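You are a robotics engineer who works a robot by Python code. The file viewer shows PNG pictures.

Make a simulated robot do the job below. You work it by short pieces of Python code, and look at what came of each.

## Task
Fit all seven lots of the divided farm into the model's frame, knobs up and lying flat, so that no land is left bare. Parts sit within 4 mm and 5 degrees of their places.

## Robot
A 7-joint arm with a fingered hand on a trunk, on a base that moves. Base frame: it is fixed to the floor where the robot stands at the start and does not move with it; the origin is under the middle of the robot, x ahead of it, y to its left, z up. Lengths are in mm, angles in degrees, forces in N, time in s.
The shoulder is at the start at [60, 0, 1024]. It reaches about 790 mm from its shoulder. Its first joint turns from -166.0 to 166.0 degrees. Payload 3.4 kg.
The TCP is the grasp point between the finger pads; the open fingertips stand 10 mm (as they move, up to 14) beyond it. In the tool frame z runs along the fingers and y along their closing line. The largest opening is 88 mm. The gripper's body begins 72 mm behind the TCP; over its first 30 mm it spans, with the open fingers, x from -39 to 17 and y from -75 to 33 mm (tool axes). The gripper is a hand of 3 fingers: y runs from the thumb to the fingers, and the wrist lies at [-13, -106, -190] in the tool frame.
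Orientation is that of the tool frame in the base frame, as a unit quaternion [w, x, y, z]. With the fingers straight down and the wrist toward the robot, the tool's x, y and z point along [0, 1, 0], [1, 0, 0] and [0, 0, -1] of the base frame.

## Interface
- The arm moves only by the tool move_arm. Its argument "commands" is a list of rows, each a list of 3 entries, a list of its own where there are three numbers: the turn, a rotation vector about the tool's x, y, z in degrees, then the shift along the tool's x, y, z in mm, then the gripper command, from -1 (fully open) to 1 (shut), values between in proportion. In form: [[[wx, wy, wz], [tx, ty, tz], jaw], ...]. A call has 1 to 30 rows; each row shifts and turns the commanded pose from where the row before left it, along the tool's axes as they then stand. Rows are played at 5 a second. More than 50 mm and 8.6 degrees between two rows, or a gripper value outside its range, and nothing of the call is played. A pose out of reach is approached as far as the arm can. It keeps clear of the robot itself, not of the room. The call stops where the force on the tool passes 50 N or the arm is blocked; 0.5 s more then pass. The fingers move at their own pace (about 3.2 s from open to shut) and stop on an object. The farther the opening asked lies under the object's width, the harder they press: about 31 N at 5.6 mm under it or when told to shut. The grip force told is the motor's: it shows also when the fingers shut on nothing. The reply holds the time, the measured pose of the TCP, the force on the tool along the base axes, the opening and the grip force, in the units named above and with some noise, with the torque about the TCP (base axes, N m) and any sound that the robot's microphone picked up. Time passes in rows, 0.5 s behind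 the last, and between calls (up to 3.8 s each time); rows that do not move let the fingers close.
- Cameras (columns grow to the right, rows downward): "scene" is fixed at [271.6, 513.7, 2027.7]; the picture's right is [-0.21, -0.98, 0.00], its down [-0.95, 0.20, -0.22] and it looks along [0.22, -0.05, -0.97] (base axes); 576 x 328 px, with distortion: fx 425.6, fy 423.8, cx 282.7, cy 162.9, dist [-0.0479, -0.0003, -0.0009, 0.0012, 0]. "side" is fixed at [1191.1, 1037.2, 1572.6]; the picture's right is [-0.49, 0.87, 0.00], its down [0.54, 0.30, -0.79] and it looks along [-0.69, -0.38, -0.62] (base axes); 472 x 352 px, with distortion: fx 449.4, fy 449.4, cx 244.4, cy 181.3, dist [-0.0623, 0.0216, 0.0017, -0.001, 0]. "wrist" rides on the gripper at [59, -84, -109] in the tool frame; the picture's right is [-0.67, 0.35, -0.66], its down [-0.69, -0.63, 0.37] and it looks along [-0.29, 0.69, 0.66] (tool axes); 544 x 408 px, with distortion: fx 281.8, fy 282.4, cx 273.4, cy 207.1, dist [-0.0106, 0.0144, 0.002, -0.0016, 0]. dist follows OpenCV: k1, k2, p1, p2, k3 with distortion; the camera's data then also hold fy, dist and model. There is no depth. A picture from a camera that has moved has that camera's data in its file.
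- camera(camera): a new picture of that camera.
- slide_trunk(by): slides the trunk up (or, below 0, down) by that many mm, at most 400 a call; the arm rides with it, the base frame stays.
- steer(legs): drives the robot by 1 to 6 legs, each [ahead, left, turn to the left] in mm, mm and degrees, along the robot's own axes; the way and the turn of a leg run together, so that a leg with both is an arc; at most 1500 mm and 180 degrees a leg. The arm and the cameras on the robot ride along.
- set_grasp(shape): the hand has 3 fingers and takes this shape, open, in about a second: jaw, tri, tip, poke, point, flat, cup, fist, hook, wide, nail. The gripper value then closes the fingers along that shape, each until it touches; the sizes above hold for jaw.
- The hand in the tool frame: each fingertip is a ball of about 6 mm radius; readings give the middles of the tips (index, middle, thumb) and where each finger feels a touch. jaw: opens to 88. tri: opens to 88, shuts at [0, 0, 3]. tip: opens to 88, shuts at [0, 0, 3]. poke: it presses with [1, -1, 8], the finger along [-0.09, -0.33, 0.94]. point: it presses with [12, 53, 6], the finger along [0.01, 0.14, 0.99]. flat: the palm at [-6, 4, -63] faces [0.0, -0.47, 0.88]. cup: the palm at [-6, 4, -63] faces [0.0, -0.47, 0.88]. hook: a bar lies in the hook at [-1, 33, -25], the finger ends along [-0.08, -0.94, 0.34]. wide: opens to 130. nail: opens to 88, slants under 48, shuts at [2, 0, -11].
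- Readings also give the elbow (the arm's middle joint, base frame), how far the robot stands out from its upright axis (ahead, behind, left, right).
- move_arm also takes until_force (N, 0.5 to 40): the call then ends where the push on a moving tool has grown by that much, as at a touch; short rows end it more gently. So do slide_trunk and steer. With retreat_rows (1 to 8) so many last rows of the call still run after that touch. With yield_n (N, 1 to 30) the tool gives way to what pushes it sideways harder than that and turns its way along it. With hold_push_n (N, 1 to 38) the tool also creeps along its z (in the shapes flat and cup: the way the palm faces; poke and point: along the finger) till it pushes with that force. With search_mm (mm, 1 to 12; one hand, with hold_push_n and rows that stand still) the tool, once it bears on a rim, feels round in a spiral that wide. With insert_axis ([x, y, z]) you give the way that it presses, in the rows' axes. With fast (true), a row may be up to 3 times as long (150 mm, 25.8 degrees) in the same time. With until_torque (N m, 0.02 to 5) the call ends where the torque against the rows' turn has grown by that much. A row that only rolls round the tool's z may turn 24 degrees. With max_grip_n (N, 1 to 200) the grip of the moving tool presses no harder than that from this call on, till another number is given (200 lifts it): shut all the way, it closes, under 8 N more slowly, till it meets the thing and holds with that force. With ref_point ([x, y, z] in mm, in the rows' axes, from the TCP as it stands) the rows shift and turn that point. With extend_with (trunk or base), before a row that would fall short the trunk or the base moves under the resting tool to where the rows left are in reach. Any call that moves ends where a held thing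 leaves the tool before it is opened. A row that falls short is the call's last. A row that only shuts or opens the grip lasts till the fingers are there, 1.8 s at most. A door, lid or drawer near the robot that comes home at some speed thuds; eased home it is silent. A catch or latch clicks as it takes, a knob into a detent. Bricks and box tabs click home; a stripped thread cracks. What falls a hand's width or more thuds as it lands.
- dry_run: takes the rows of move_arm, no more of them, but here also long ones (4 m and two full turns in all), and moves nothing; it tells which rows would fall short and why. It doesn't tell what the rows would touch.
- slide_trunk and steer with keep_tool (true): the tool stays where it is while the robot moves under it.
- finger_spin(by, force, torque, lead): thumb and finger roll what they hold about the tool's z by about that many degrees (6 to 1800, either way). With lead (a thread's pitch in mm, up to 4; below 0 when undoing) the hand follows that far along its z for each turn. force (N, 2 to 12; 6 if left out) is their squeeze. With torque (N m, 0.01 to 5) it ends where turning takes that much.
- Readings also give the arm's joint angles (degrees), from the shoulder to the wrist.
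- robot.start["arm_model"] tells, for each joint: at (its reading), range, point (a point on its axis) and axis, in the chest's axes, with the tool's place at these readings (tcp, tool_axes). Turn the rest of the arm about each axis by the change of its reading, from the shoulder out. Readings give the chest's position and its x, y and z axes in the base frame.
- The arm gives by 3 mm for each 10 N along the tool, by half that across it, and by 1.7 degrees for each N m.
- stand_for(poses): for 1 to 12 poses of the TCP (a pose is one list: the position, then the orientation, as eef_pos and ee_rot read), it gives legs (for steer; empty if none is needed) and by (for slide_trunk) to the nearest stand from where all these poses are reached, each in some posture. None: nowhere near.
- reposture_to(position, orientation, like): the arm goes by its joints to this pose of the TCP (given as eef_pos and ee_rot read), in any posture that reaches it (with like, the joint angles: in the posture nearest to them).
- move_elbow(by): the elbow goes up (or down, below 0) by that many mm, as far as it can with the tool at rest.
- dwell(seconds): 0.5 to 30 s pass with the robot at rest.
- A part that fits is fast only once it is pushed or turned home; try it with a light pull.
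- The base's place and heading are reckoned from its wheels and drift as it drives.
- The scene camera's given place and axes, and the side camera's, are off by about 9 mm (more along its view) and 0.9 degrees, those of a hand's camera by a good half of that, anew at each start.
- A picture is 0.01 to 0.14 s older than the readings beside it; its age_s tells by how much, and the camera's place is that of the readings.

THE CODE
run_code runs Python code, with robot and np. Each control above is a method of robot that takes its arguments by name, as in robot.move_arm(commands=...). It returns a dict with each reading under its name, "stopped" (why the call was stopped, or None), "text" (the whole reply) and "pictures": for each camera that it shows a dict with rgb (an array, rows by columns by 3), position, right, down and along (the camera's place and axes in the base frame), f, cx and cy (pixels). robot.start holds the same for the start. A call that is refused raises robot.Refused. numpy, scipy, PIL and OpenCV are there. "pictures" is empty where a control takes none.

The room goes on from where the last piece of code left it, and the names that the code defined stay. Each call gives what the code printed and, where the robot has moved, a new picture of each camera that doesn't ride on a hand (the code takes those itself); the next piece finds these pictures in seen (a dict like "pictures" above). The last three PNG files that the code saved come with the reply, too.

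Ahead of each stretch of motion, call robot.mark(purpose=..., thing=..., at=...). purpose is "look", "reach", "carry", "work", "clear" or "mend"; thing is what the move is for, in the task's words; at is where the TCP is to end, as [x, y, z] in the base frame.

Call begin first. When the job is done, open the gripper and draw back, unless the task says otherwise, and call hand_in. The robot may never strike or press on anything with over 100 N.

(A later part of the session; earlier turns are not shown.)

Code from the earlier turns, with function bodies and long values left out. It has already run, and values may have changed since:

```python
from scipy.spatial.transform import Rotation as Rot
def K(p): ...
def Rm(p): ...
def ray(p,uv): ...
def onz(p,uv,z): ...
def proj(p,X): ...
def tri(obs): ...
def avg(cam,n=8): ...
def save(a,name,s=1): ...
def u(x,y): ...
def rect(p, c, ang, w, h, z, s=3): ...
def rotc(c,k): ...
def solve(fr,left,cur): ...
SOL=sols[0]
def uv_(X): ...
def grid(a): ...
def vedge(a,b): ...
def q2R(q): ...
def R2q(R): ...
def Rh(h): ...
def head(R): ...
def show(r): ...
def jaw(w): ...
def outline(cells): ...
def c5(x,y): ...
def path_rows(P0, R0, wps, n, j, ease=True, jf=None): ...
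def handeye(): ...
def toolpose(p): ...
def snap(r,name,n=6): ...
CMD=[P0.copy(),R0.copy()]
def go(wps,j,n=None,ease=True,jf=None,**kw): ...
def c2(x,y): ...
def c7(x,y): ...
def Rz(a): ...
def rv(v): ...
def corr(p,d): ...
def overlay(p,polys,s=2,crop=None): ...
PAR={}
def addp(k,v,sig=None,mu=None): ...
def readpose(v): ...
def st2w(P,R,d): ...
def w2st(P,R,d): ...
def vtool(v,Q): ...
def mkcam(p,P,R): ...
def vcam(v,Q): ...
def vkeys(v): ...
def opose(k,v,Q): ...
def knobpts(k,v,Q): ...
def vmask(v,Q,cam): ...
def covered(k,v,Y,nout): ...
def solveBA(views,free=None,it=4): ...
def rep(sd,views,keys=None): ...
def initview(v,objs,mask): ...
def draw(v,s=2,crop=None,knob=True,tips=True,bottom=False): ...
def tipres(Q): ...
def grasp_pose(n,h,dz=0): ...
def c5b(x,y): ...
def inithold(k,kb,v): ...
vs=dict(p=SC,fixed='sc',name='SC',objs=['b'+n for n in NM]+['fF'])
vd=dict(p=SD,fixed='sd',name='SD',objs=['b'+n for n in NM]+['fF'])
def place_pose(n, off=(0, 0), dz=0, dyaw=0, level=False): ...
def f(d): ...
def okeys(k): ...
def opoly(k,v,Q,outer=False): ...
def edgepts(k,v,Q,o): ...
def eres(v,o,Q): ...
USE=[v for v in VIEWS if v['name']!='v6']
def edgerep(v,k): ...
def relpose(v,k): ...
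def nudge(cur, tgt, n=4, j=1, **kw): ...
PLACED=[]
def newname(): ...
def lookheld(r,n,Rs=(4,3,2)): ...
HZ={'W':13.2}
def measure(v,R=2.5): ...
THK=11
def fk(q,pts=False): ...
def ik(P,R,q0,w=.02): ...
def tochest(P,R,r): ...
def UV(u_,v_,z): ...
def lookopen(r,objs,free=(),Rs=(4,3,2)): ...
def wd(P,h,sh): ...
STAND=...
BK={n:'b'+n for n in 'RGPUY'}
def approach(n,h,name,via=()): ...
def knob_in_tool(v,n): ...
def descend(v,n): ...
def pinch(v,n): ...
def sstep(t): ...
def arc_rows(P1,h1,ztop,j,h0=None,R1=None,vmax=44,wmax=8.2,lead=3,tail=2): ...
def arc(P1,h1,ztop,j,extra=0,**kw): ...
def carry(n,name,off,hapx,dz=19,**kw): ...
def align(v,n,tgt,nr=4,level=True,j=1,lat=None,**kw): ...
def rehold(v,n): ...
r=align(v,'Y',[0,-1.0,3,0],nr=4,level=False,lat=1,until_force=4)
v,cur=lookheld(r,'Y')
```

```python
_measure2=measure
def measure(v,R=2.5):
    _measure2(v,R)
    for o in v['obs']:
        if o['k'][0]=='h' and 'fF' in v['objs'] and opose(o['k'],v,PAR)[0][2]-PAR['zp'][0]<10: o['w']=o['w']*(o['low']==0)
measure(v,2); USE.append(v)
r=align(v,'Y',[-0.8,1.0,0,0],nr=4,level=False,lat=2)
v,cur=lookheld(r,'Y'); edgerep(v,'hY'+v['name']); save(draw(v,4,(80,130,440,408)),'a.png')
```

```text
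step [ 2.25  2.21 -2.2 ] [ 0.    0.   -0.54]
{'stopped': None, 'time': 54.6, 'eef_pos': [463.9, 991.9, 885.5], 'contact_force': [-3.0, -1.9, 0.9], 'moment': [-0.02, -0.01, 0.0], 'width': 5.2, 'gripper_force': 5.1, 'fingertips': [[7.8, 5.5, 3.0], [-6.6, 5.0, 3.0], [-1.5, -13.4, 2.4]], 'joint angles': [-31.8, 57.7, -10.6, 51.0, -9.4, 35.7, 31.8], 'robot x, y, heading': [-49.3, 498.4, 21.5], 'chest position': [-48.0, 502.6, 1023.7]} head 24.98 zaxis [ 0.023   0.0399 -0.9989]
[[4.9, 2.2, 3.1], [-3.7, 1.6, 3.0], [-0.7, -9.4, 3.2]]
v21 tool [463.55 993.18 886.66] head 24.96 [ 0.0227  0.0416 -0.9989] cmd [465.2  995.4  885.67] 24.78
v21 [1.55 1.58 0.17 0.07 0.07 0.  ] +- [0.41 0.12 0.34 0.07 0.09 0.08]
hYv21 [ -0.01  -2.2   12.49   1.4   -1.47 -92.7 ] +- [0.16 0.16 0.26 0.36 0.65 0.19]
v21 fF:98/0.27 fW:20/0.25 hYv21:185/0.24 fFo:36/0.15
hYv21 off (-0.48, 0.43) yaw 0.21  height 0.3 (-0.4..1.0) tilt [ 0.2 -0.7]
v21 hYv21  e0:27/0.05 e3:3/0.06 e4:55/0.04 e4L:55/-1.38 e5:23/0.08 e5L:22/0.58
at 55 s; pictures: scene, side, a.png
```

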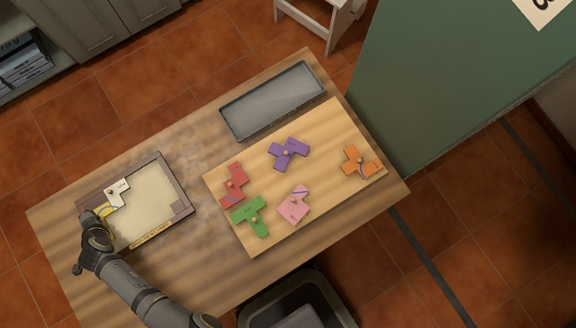

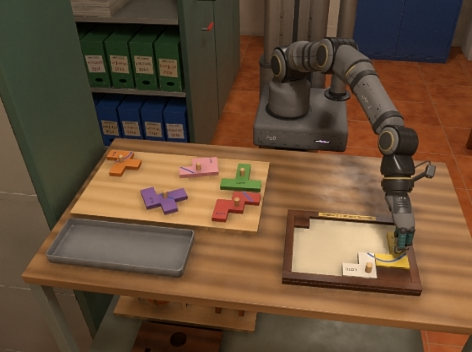

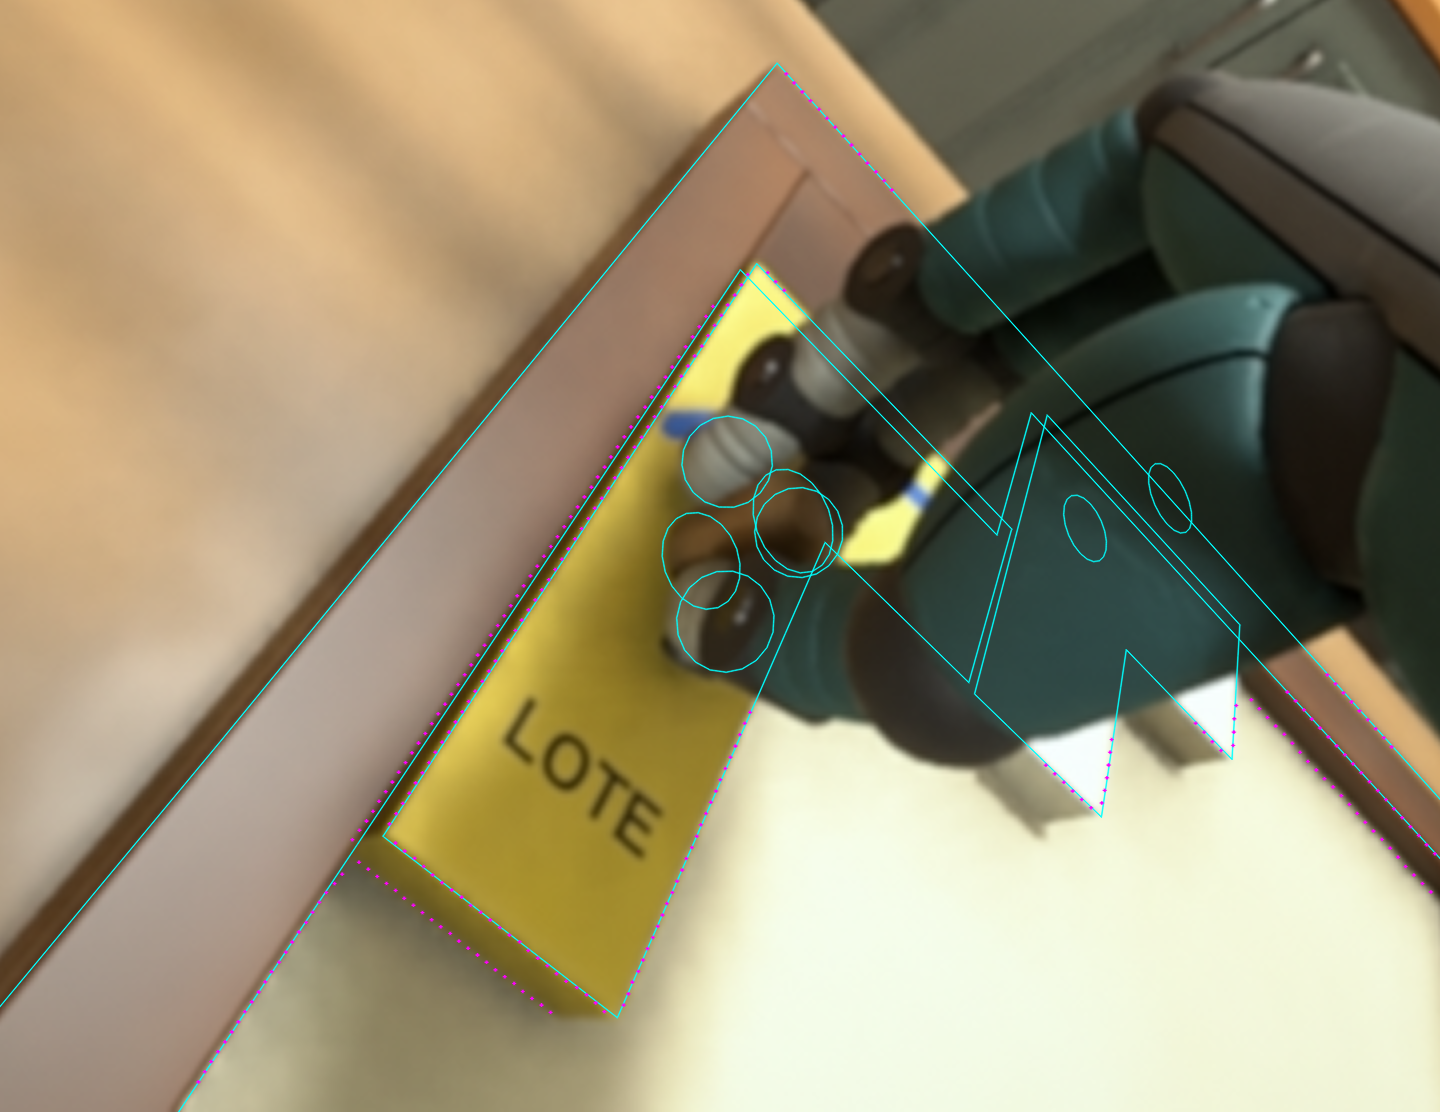

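```python
def release(n,name,cur):
    robot.mark(purpose='clear',thing=name,at=list(map(float,CMD[0].round(1))))
    r=robot.move_arm(commands=[[[0,0,0],[0,0,0],jaw(30)]]); show(r)
    if 'sound' in r['text'] or r['stopped']: print(r['text'])
    PLACED.append(n); PAR['f'+n][:]=cur[[0,1,3]]
    return lookopen(r,['fF']+['f'+m for m in PLACED],['f'+n])
def approach(n,h,name,h0=None):
    Pg=grasp_pose(BK[n][1:],h); robot.mark(purpose='reach',thing=name,at=list(map(float,Pg.round(1))))
    r=arc(Pg+[0,0,26],h,925,jaw(30),extra=26,h0=h0,lead=2,tail=0,vmax=48); assert not r['stopped']
    return lookopen(r,list(BK.values()),[BK[n]])
def pick(n,h,name):
    v=approach(n,h,name); v=descend(v,n); save(draw(v,2),'b.png'); kt=knob_in_tool(v,n)
    assert abs(kt[0]-.8)<3.5 and abs(kt[1])<4 and 10<kt[2]<17
    r,v=pinch(v,n); save(draw(v,4,(100,130,400,408)),'c.png'); return r,v
def fullBA():
    sd=solveBA(USE+[vs,vd],it=3); rep(sd,USE[-2:],['he','gap','zb','st3','fF','zf','zp','fgap']+['f'+m for m in PLACED])
USE.append(v)
v=release('Y','yellow lot',cur); save(draw(v,3),'a.png'); fullBA()
r,v=pick('G',-100,'green lot')
```

```text
{'stopped': None, 'time': 56.1, 'eef_pos': [465.7, 993.2, 885.0], 'contact_force': [0.5, 0.7, -0.3], 'moment': [0.0, 0.01, -0.01], 'width': 30.2, 'gripper_force': 0.1, 'fingertips': [[8.3, 21.4, 2.8], [-7.0, 20.6, 3.1], [-0.5, -22.4, 2.1]], 'joint angles': [-31.7, 57.7, -10.6, 50.8, -9.4, 35.7, 31.9], 'robot x, y, heading': [-49.3, 498.4, 21.5], 'chest position': [-47.7, 502.9, 1023.7]} head 24.98 zaxis [ 0.0213  0.0409 -0.9989]
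v22 tool [464.81 993.43 884.97] head 24.91 [ 0.0221  0.0429 -0.9988] cmd [465.2  995.4  885.67] 24.78
fY [-0.79  0.01 -0.15] +- [0.25 0.3  0.33]
v22 [0.53 0.73 0.21 0.03 0.   0.  ] +- [0.37 0.13 0.31 0.07 0.09 0.08]
v22 fF:89/0.16 fW:13/0.12 fY:46/0.17 fFo:34/0.17
he [ 1.12  0.88  1.98 -0.06  0.17  0.58] +- [0.28 0.24 0.25 0.06 0.05 0.06]
gap [0.52] +- [0.03]
zb [874.66] +- [0.33]
st3 [-1.88  2.8   0.63  0.01  0.05  0.08] +- [0.7  0.58 0.44 0.05 0.08 0.09]
fF [498.87 900.18 -67.74] +- [0.95 0.63 0.15]
zf [869.59] +- [0.46]
zp [872.96] +- [0.56]
fgap [0.47] +- [0.18]
fW [ 0.03 -0.06  0.06] +- [0.39 0.4  0.26]
fY [-0.74  0.19 -0.2 ] +- [0.35 0.47 0.34]
v21 fF:98/0.24 fW:20/0.12 hYv21:185/0.20 fFo:36/0.16
v22 fF:89/0.18 fW:13/0.14 fY:46/0.16 fFo:34/0.17
21 rows
{'stopped': None, 'time': 60.7, 'eef_pos': [398.9, 572.9, 914.1], 'contact_force': [-0.7, 0.2, -0.7], 'moment': [-0.02, 0.0, -0.01], 'width': 30.2, 'gripper_force': 0.0, 'fingertips': [[8.3, 21.4, 2.8], [-7.0, 20.6, 3.1], [-0.5, -22.4, 2.1]], 'joint angles': [-41.6, 37.9, -54.2, 96.5, -4.4, 73.8, 113.0], 'robot x, y, heading': [-49.3, 498.4, 21.5], 'chest position': [-47.8, 502.4, 1023.7]} head -99.98 zaxis [ 0.0002  0.002  -1.    ]
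None
v23 tool [397.96 575.47 913.47] head -99.86 [ 0.0013  0.0016 -1.    ] cmd [398.74 576.39 912.98] -100.00
bG [397.75 578.98 -66.81] +- [0.09 0.11 0.09]
v23 [ 0.9   1.23 -0.66 -0.13 -0.09  0.03] +- [0.07 0.1  0.16 0.04 0.06 0.03]
v23 bR:95/0.16 bG:176/0.23 bP:81/0.29 bU:54/0.29 bO2:29/0.18
step [-1.6  -2.09 26.46]
{'stopped': None, 'time': 61.9, 'eef_pos': [398.6, 576.3, 885.8], 'contact_force': [0.1, -0.4, 0.2], 'moment': [0.02, 0.01, 0.0], 'width': 30.2, 'gripper_force': 0.0, 'fingertips': [[8.3, 21.4, 2.8], [-7.0, 20.6, 3.1], [-0.5, -22.4, 2.1]], 'joint angles': [-40.7, 40.8, -52.3, 97.7, -2.7, 70.5, 114.2], 'robot x, y, heading': [-49.3, 498.4, 21.5], 'chest position': [-47.8, 502.4, 1023.7]} head -99.76 zaxis [ 0.002  -0.0002 -1.    ]
v24 tool [397.47 578.15 886.32] head -99.79 [ 0.0011 -0.0006 -1.    ] cmd [397.53 578.72 886.52] -100.00
bG [397.73 578.97 -66.78] +- [0.09 0.11 0.09]
v24 [ 0.36  0.44  0.26 -0.02 -0.09 -0.02] +- [0.05 0.11 0.14 0.05 0.06 0.04]
v24 bR:111/0.15 bG:173/0.20 bP:82/0.38 bU:29/0.61 bO2:4/0.32
knob in tool [ 0.51  0.36 12.08]
{'stopped': None, 'time': 63.7, 'eef_pos': [398.6, 576.3, 886.0], 'contact_force': [0.1, 0.1, 0.3], 'moment': [-0.03, -0.01, -0.05], 'width': 4.9, 'gripper_force': 4.4, 'fingertips': [[8.3, 7.4, 3.8], [-7.2, 7.1, 2.3], [-0.1, -10.4, 3.0]], 'joint angles': [-40.7, 40.8, -52.3, 97.8, -2.7, 70.5, 114.2], 'robot x, y, heading': [-49.3, 498.4, 21.5], 'chest position': [-47.8, 502.5, 1023.7]} head -99.76 zaxis [ 0.004  -0.0003 -1.    ]
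[[5.5, 3.4, 4.0], [-4.3, 5.9, 3.1], [-0.4, -6.7, 3.2]]
v25 tool [397.46 578.16 886.49] head -99.78 [ 0.0015 -0.0008 -1.    ] cmd [397.53 578.72 886.52] -100.00
v25 [ 0.36  0.55  0.37  0.   -0.09  0.  ] +- [0.05 0.14 0.22 0.06 0.06 0.04]
hGv25 [  0.17   0.07  12.15   0.6    0.11 -56.85] +- [0.09 0.11 0.18 0.45 0.25 0.19]
v25 bR:112/0.20 bP:87/0.33 bU:29/0.41 bO2:6/0.26 hGv25:248/0.14
at 64 s; pictures: scene, side, a.png, b.png, c.png
```

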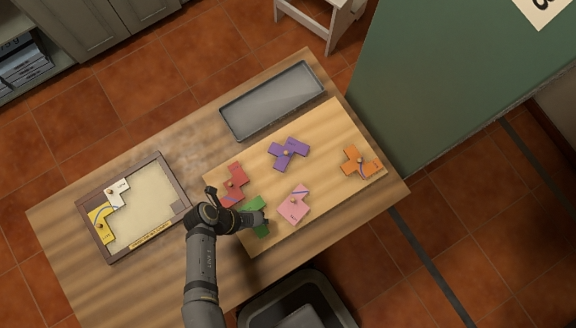

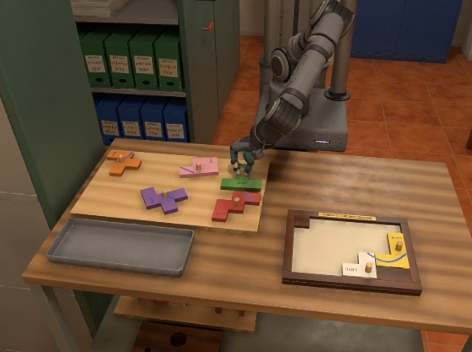

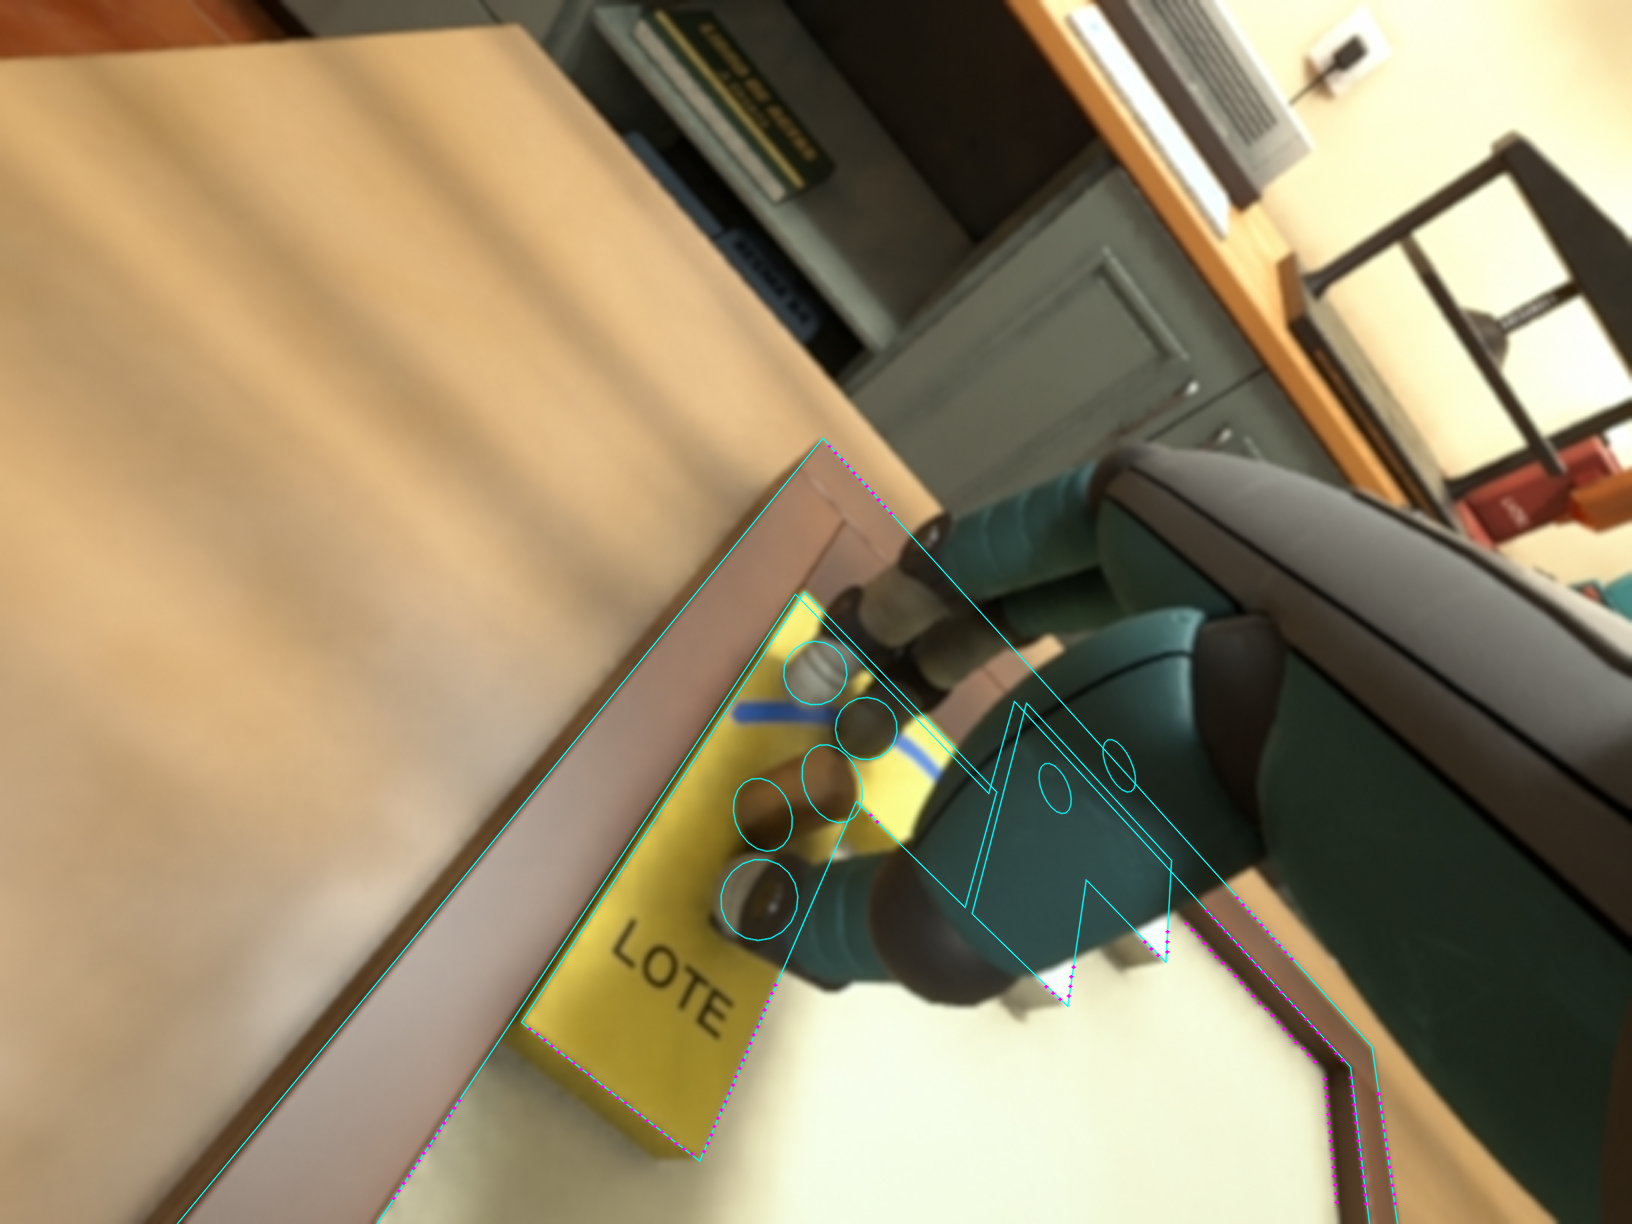

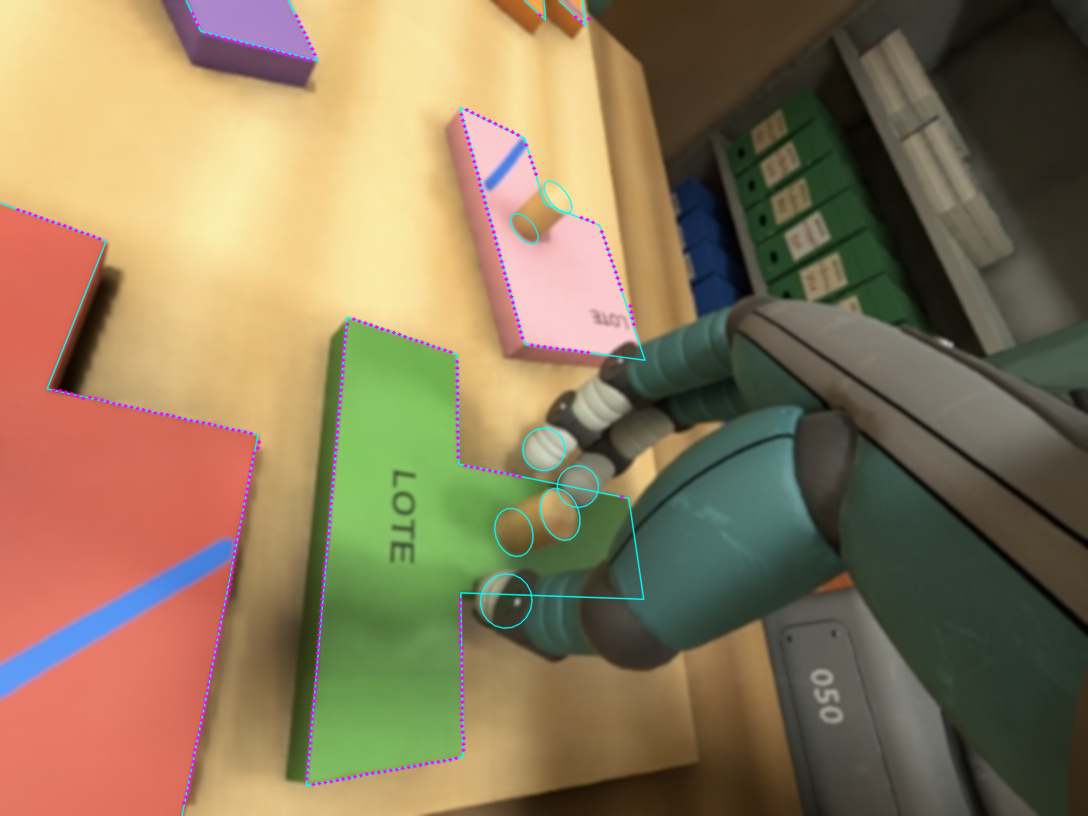

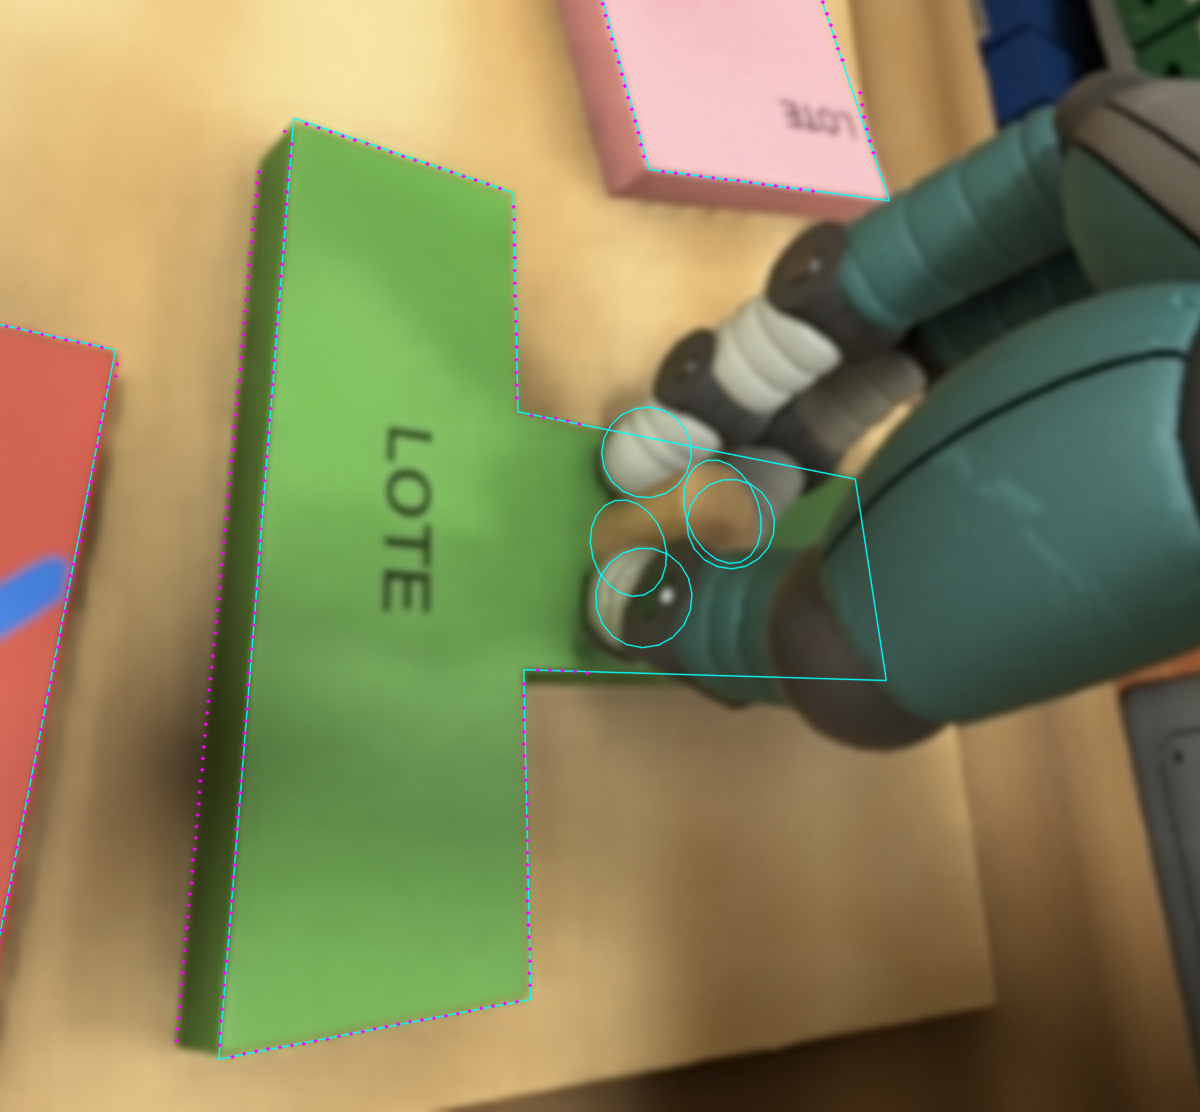

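```python
USE.append(v); fullBA(); PAR['hG']=PAR['hG'+v['name']].copy(); HZ['G']=PAR['hG'][2]
r=carry('G','green lot',(1.0,0),79,h0=-100)
v,cur=lookheld(r,'G',(7,5,3,2)); edgerep(v,'hG'+v['name']); save(draw(v,3),'a.png')
```

```text
he [ 1.02  0.69  1.89 -0.02  0.14  0.59] +- [0.23 0.2  0.21 0.05 0.04 0.05]
gap [0.52] +- [0.03]
zb [874.85] +- [0.31]
st3 [-1.71  2.58  0.63 -0.02 -0.    0.04] +- [0.62 0.5  0.37 0.04 0.05 0.07]
fF [498.89 899.83 -67.75] +- [0.87 0.6  0.13]
zf [869.67] +- [0.45]
zp [872.98] +- [0.54]
fgap [0.45] +- [0.18]
fW [0.11 0.   0.03] +- [0.38 0.39 0.26]
fY [-0.71  0.26 -0.21] +- [0.35 0.46 0.34]
v24 bR:111/0.15 bG:173/0.23 bP:82/0.24 bU:29/0.14 bO2:4/0.25
v25 bR:112/0.19 bP:87/0.21 bU:29/0.14 bO2:6/0.21 hGv25:248/0.13
30 rows
{'stopped': None, 'time': 70.1, 'eef_pos': [443.9, 944.7, 903.4], 'contact_force': [-1.6, 0.3, -0.7], 'moment': [0.01, -0.03, 0.02], 'width': 7.1, 'gripper_force': 5.1, 'fingertips': [[8.3, 7.4, 3.8], [-7.3, 7.9, 3.2], [0.8, -11.6, 2.1]], 'joint angles': [-2.6, 53.7, 24.4, 56.7, 7.7, 44.9, -49.1], 'robot x, y, heading': [-49.3, 498.4, 21.5], 'chest position': [-47.5, 502.7, 1023.7]} head 79.22 zaxis [ 0.0036 -0.0044 -1.    ]
[[5.8, 3.5, 3.4], [-5.4, 5.2, 3.4], [0.3, -6.0, 2.1]]
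v26 tool [444.05 943.91 905.2 ] head 79.08 [ 0.004  -0.0038 -1.    ] cmd [444.06 946.43 903.56] 79.02
v26 [ 0.83 -1.16 -0.52 -0.01  0.   -0.02] +- [0.2  0.18 0.2  0.09 0.07 0.08]
hGv26 [ -0.8    0.07  11.82   2.72  -5.4  -55.19] +- [0.09 0.12 0.18 0.45 0.26 0.18]
v26 fF:26/0.55 fW:40/0.14 hGv26:251/0.21 fFo:76/0.08
hGv26 off (5.16, 0.83) yaw 1.72  height 18.6 (11.1..22.9) tilt [-5.5 -3.1]
v26 hGv26  e0:25/0.06 e1:5/-0.44 e1L:9/0.13 e3:5/0.21 e4:16/-0.03 e5:17/-0.06 e6:75/-0.05 e6L:74/-0.00 e7:25/0.05
at 70 s; pictures: scene, side, a.png
```

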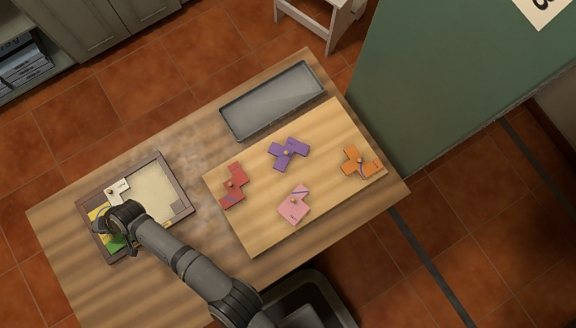

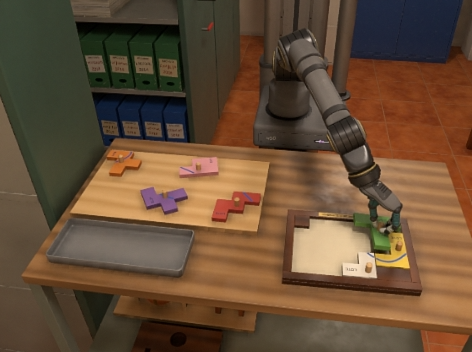

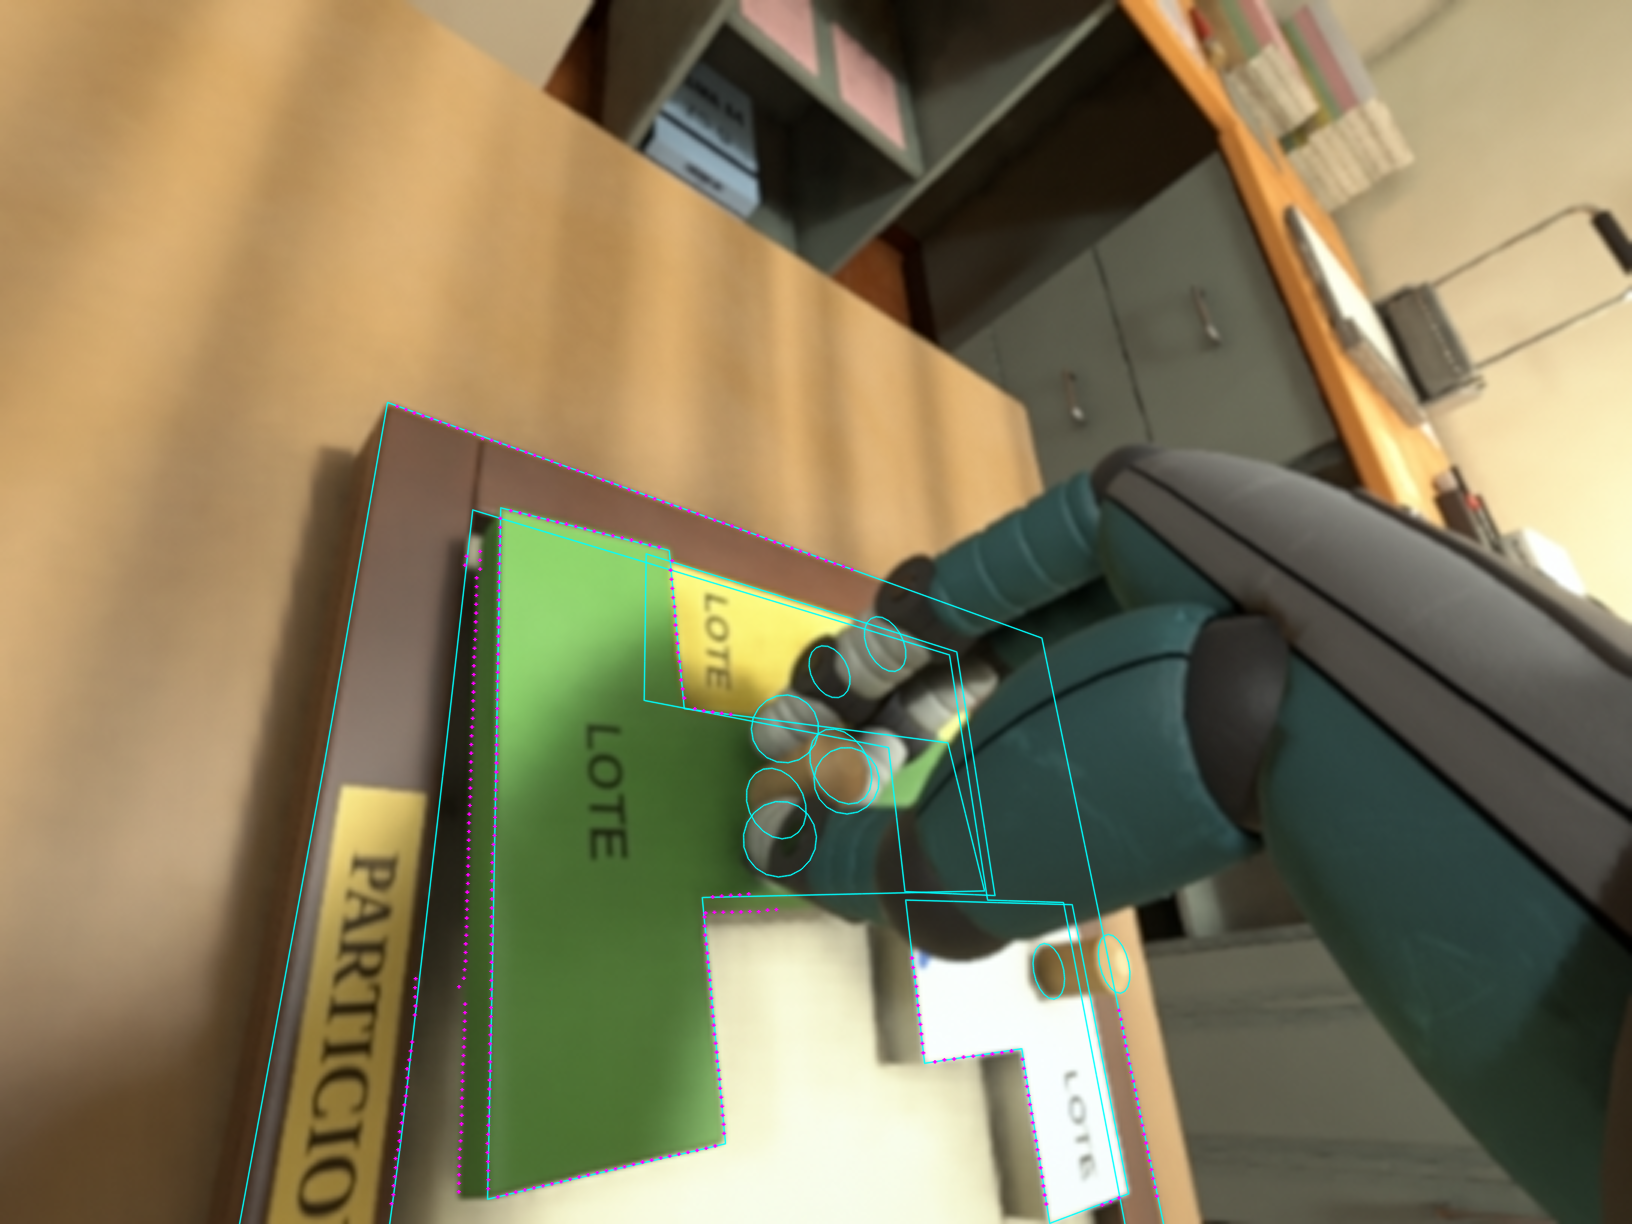

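```python
def rehold(v,n):
    k='h'+n+v['name']; q=PAR['h'+n].copy(); addp(k,q,[1,.8,.35,5,5,4],np.r_[.2,-.4,HZ[n],q[3],q[4],q[5]]); v['objs']=[o for o in v['objs'] if o[0]!='h']+[k]; return k
USE.append(v)
r=align(v,'G',[1.3,0.1,13.5,0],nr=4,lat=3)
v,cur=lookheld(r,'G'); edgerep(v,'hG'+v['name']); save(draw(v,4,(60,130,440,408)),'a.png')
```

```text
step [-0.45  1.95 -5.12] [ 4.    4.95 -1.71]
{'stopped': None, 'time': 71.3, 'eef_pos': [443.2, 945.8, 898.4], 'contact_force': [0.2, -0.1, 0.1], 'moment': [-0.02, 0.0, -0.01], 'width': 7.1, 'gripper_force': 5.3, 'fingertips': [[8.3, 7.4, 3.8], [-7.3, 7.9, 3.2], [0.8, -11.6, 2.1]], 'joint angles': [0.4, 56.4, 27.5, 55.5, 11.6, 45.6, -50.3], 'robot x, y, heading': [-49.3, 498.4, 21.5], 'chest position': [-47.5, 502.7, 1023.7]} head 77.57 zaxis [-0.0831  0.0672 -0.9943]
[[5.1, 4.7, 3.4], [-4.4, 4.9, 2.7], [0.1, -5.3, 1.6]]
v27 tool [444.26 946.3  898.07] head 77.48 [-0.0829  0.0674 -0.9943] cmd [443.61 948.38 898.43] 77.16
v27 [ 0.64 -0.99 -0.72 -0.02 -0.01  0.01] +- [0.33 0.23 0.24 0.1  0.08 0.09]
hGv27 [ -0.87   0.09  11.83   2.58  -5.54 -54.91] +- [0.09 0.11 0.19 0.45 0.26 0.18]
v27 fF:2/0.91 fW:37/0.16 hGv27:250/0.21 fFo:79/0.09
hGv27 off (1.77, -0.49) yaw 0.53  height 13.4 (13.2..13.6) tilt [ 0.1 -0.2]
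v27 hGv27  e0:26/0.02 e1:3/-1.01 e1L:8/-0.21 e3:5/0.23 e4:16/-0.01 e5:17/-0.07 e6:75/-0.13 e6L:75/0.10 e7:25/0.05
at 71 s; pictures: scene, side, a.png
```

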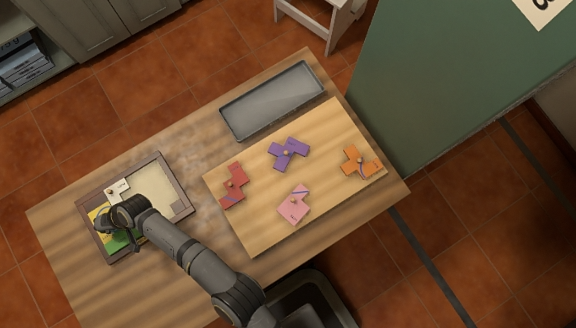

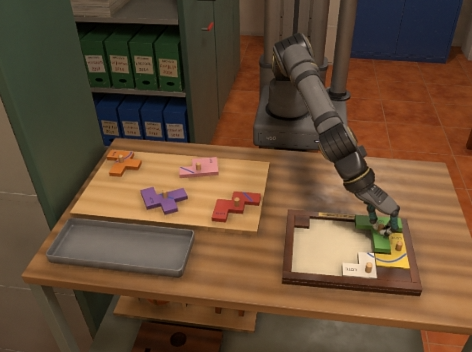

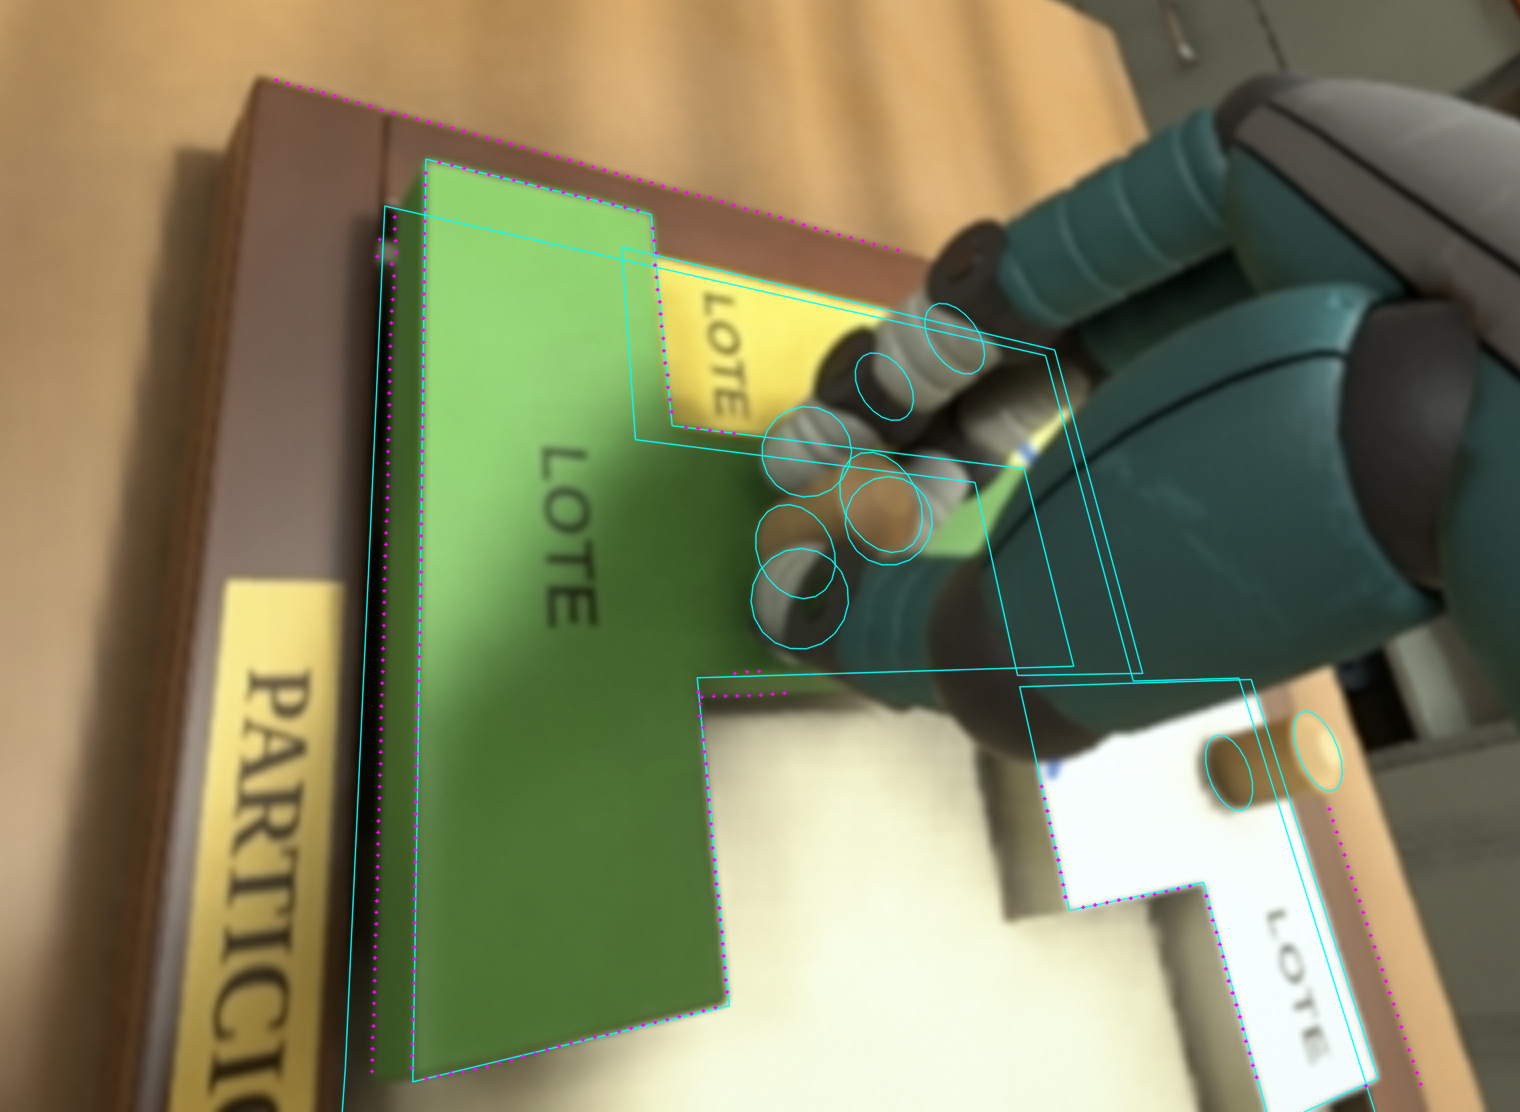

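```python
USE.append(v)
r=align(v,'G',[1.2,0.25,3,0],nr=4,level=False,lat=1,until_force=4)
v,cur=lookheld(r,'G'); edgerep(v,'hG'+v['name']); save(draw(v,4,(60,130,440,408)),'a.png')
```

```text
step [  0.46   0.81 -10.42] [-0.    0.   -0.53]
{'stopped': None, 'time': 72.6, 'eef_pos': [444.1, 946.6, 887.1], 'contact_force': [0.0, -1.1, -0.1], 'moment': [0.0, 0.03, 0.01], 'width': 4.0, 'gripper_force': 5.0, 'fingertips': [[8.3, 7.4, 3.8], [-7.6, 8.4, 2.4], [-0.2, -11.6, 2.8]], 'joint angles': [0.2, 57.3, 27.3, 55.9, 11.5, 44.2, -50.4], 'robot x, y, heading': [-49.3, 498.4, 21.5], 'chest position': [-47.5, 502.7, 1023.7]} head 77.10 zaxis [-0.0829  0.0676 -0.9943]
[[4.9, 4.3, 3.7], [-4.3, 3.5, 3.5], [1.0, -7.0, 3.1]]
v28 tool [445.57 947.1  888.05] head 76.99 [-0.0807  0.0682 -0.9944] cmd [444.07 949.19 888.02] 76.63
v28 [ 0.42 -0.68  0.07 -0.02 -0.    0.  ] +- [0.33 0.23 0.23 0.09 0.07 0.09]
hGv28 [ -1.08  -0.15  12.28   1.76  -6.41 -55.29] +- [0.11 0.16 0.2  0.63 0.31 0.23]
v28 fW:39/0.10 fY:1/0.04 hGv28:252/0.35 fFo:81/0.08
hGv28 off (1.26, 0.74) yaw -0.41  height 2.4 (1.0..3.7) tilt [ 0.3 -1.4]
v28 hGv28  e0:26/-0.09 e1:3/-0.19 e1L:9/0.00 e3:5/-0.06 e4:16/-0.08 e5:18/-0.00 e6:75/-0.08 e6L:75/1.09 e7:25/-0.02
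at 73 s; pictures: scene, side, a.png
```

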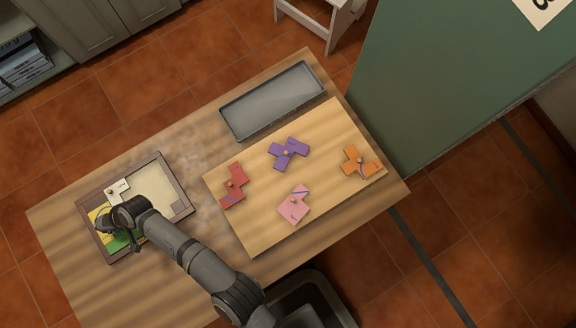

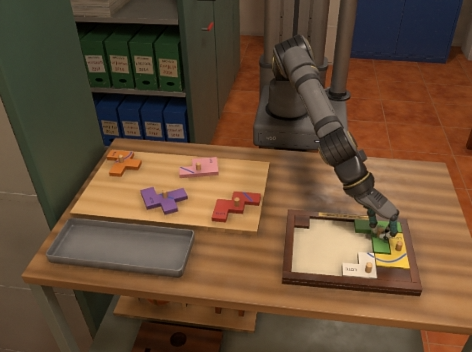

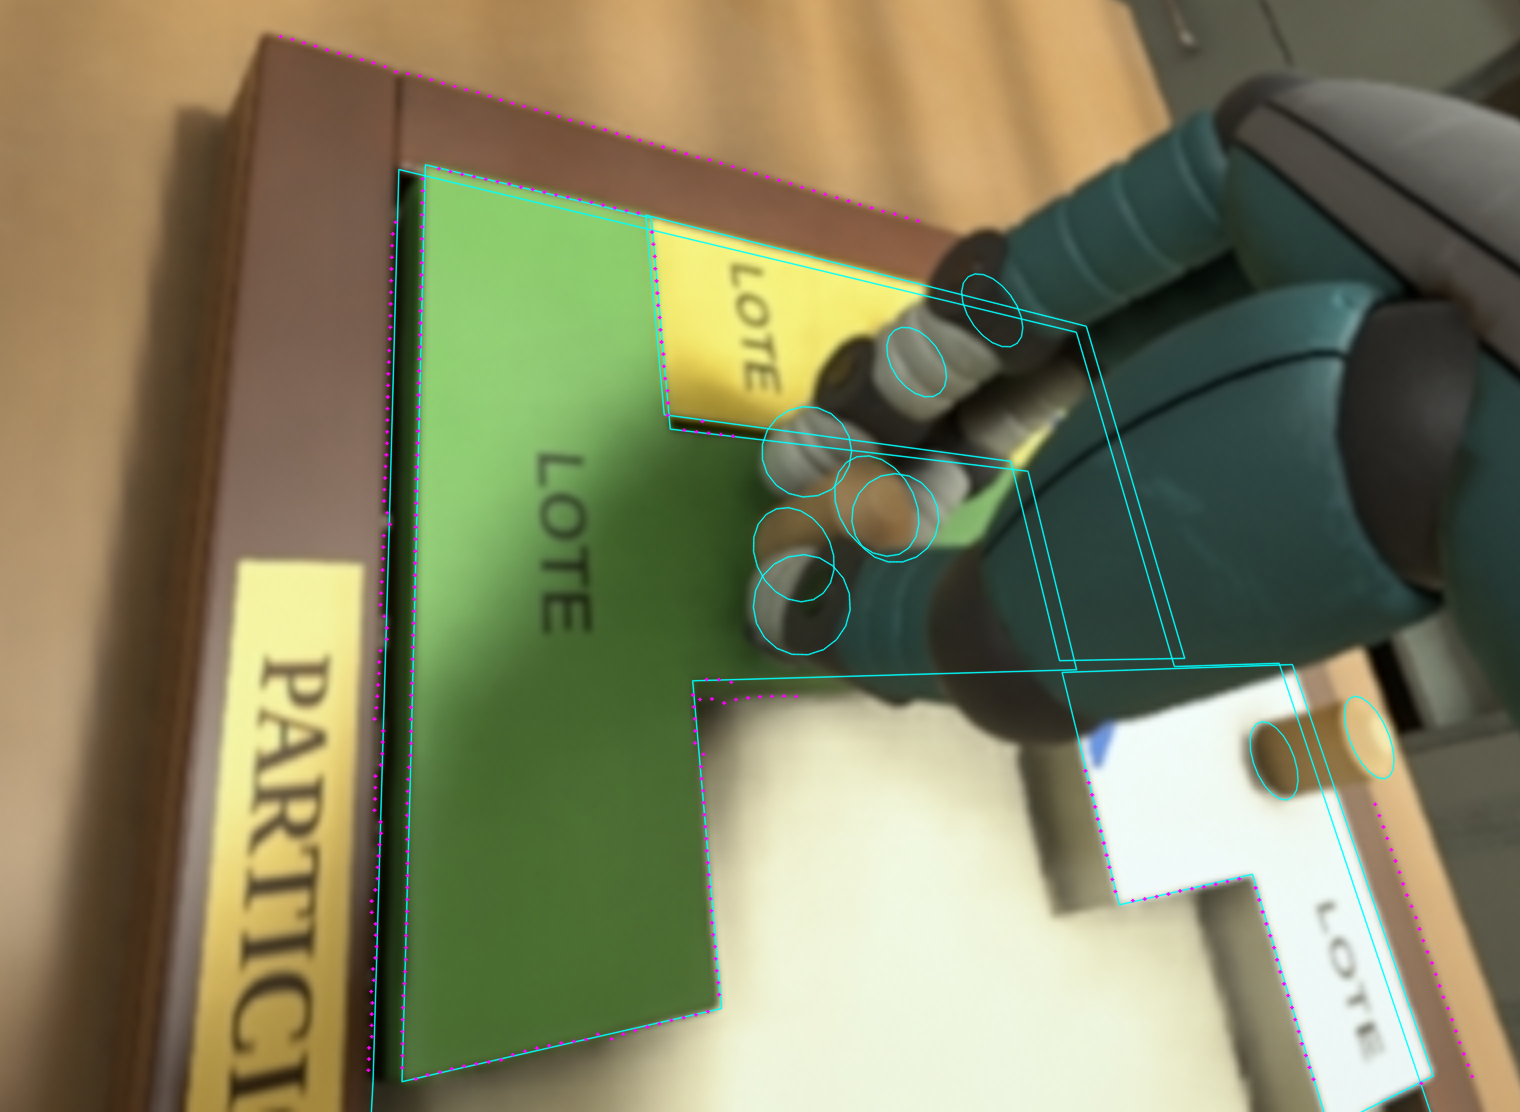

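```python
USE.append(v)
r=align(v,'G',[-0.9,-0.7,-0.2,0],nr=4,level=False,lat=2)
v,cur=lookheld(r,'G'); edgerep(v,'hG'+v['name']); save(draw(v,4,(60,130,440,408)),'a.png')
# visibility of the next lots for the headings in reach
sh=np.array(r['chest position'])+np.array(r['chest axes'])[0]*60.6
for n in 'ROUP':
    A=w2st(np.r_[PAR[BK[n]][:2],925],np.eye(3),PAR['st3'])[0]; B=w2st(np.r_[opose('f'+n,None,PAR)[0][:2],925],np.eye(3),PAR['st3'])[0]
    t=((PAR['fF'][2]+90*SOL[n][1]-PAR[BK[n]][2])+170)%360-170
    print(n,round(t),[(h,int(wd(A,h,sh)),int(wd(B,h+t,sh))) for h in range(-100,140,10) if max(wd(A,h,sh),wd(B,h+t,sh))<578])
```

```text
step [-2.15  1.46 -2.63] [ 0.   -0.    0.41]
{'stopped': None, 'time': 74.4, 'eef_pos': [441.1, 948.5, 885.8], 'contact_force': [1.9, -2.2, -0.3], 'moment': [-0.05, 0.01, -0.03], 'width': 4.0, 'gripper_force': 4.9, 'fingertips': [[7.1, 6.5, 4.8], [-7.6, 8.4, 2.4], [-0.2, -11.6, 2.8]], 'joint angles': [0.0, 57.3, 27.3, 56.5, 11.5, 43.5, -50.2], 'robot x, y, heading': [-49.3, 498.4, 21.5], 'chest position': [-47.4, 502.4, 1023.7]} head 76.99 zaxis [-0.0808  0.0674 -0.9944]
[[5.4, 2.9, 3.8], [-4.0, 4.6, 2.1], [-0.4, -6.7, 4.1]]
v29 tool [441.98 949.18 885.59] head 76.85 [-0.0818  0.0672 -0.9944] cmd [441.92 950.65 885.39] 77.04
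v29 [ 1.09 -0.59 -1.16 -0.02 -0.02  0.03] +- [0.16 0.16 0.18 0.09 0.07 0.08]
hGv29 [ -1.45  -0.5   12.27   3.47  -5.34 -54.57] +- [0.11 0.18 0.2  0.61 0.28 0.25]
v29 fW:38/0.11 fY:12/0.16 hGv29:215/0.22 fFo:80/0.11
hGv29 off (-0.85, -0.80) yaw 0.31  height -0.2 (-0.7..0.8) tilt [-0.6  0.5]
v29 hGv29  e0:26/-0.05 e1:6/0.35 e1L:8/0.26 e3:5/2.09 e4:16/-0.10 e5:17/-0.02 e6:75/-0.08 e6L:39/1.86 e7:23/-0.10
R 1 [(-10, 415, 577), (0, 411, 565), (10, 412, 556), (20, 416, 551), (30, 424, 550), (40, 435, 553), (50, 449, 559), (60, 465, 569)]
O 92 [(-100, 532, 514), (-90, 515, 502), (-80, 499, 493), (-70, 485, 487), (-60, 474, 485), (-50, 467, 488), (-40, 463, 494), (-30, 463, 503), (-20, 467, 515), (-10, 474, 530), (0, 485, 547), (10, 499, 565)]
U -120 [(60, 547, 576), (70, 566, 558)]
P -104 [(80, 459, 569), (90, 476, 555), (100, 491, 545), (110, 505, 537), (120, 517, 534), (130, 527, 534)]
at 74 s; pictures: scene, side, a.png
```

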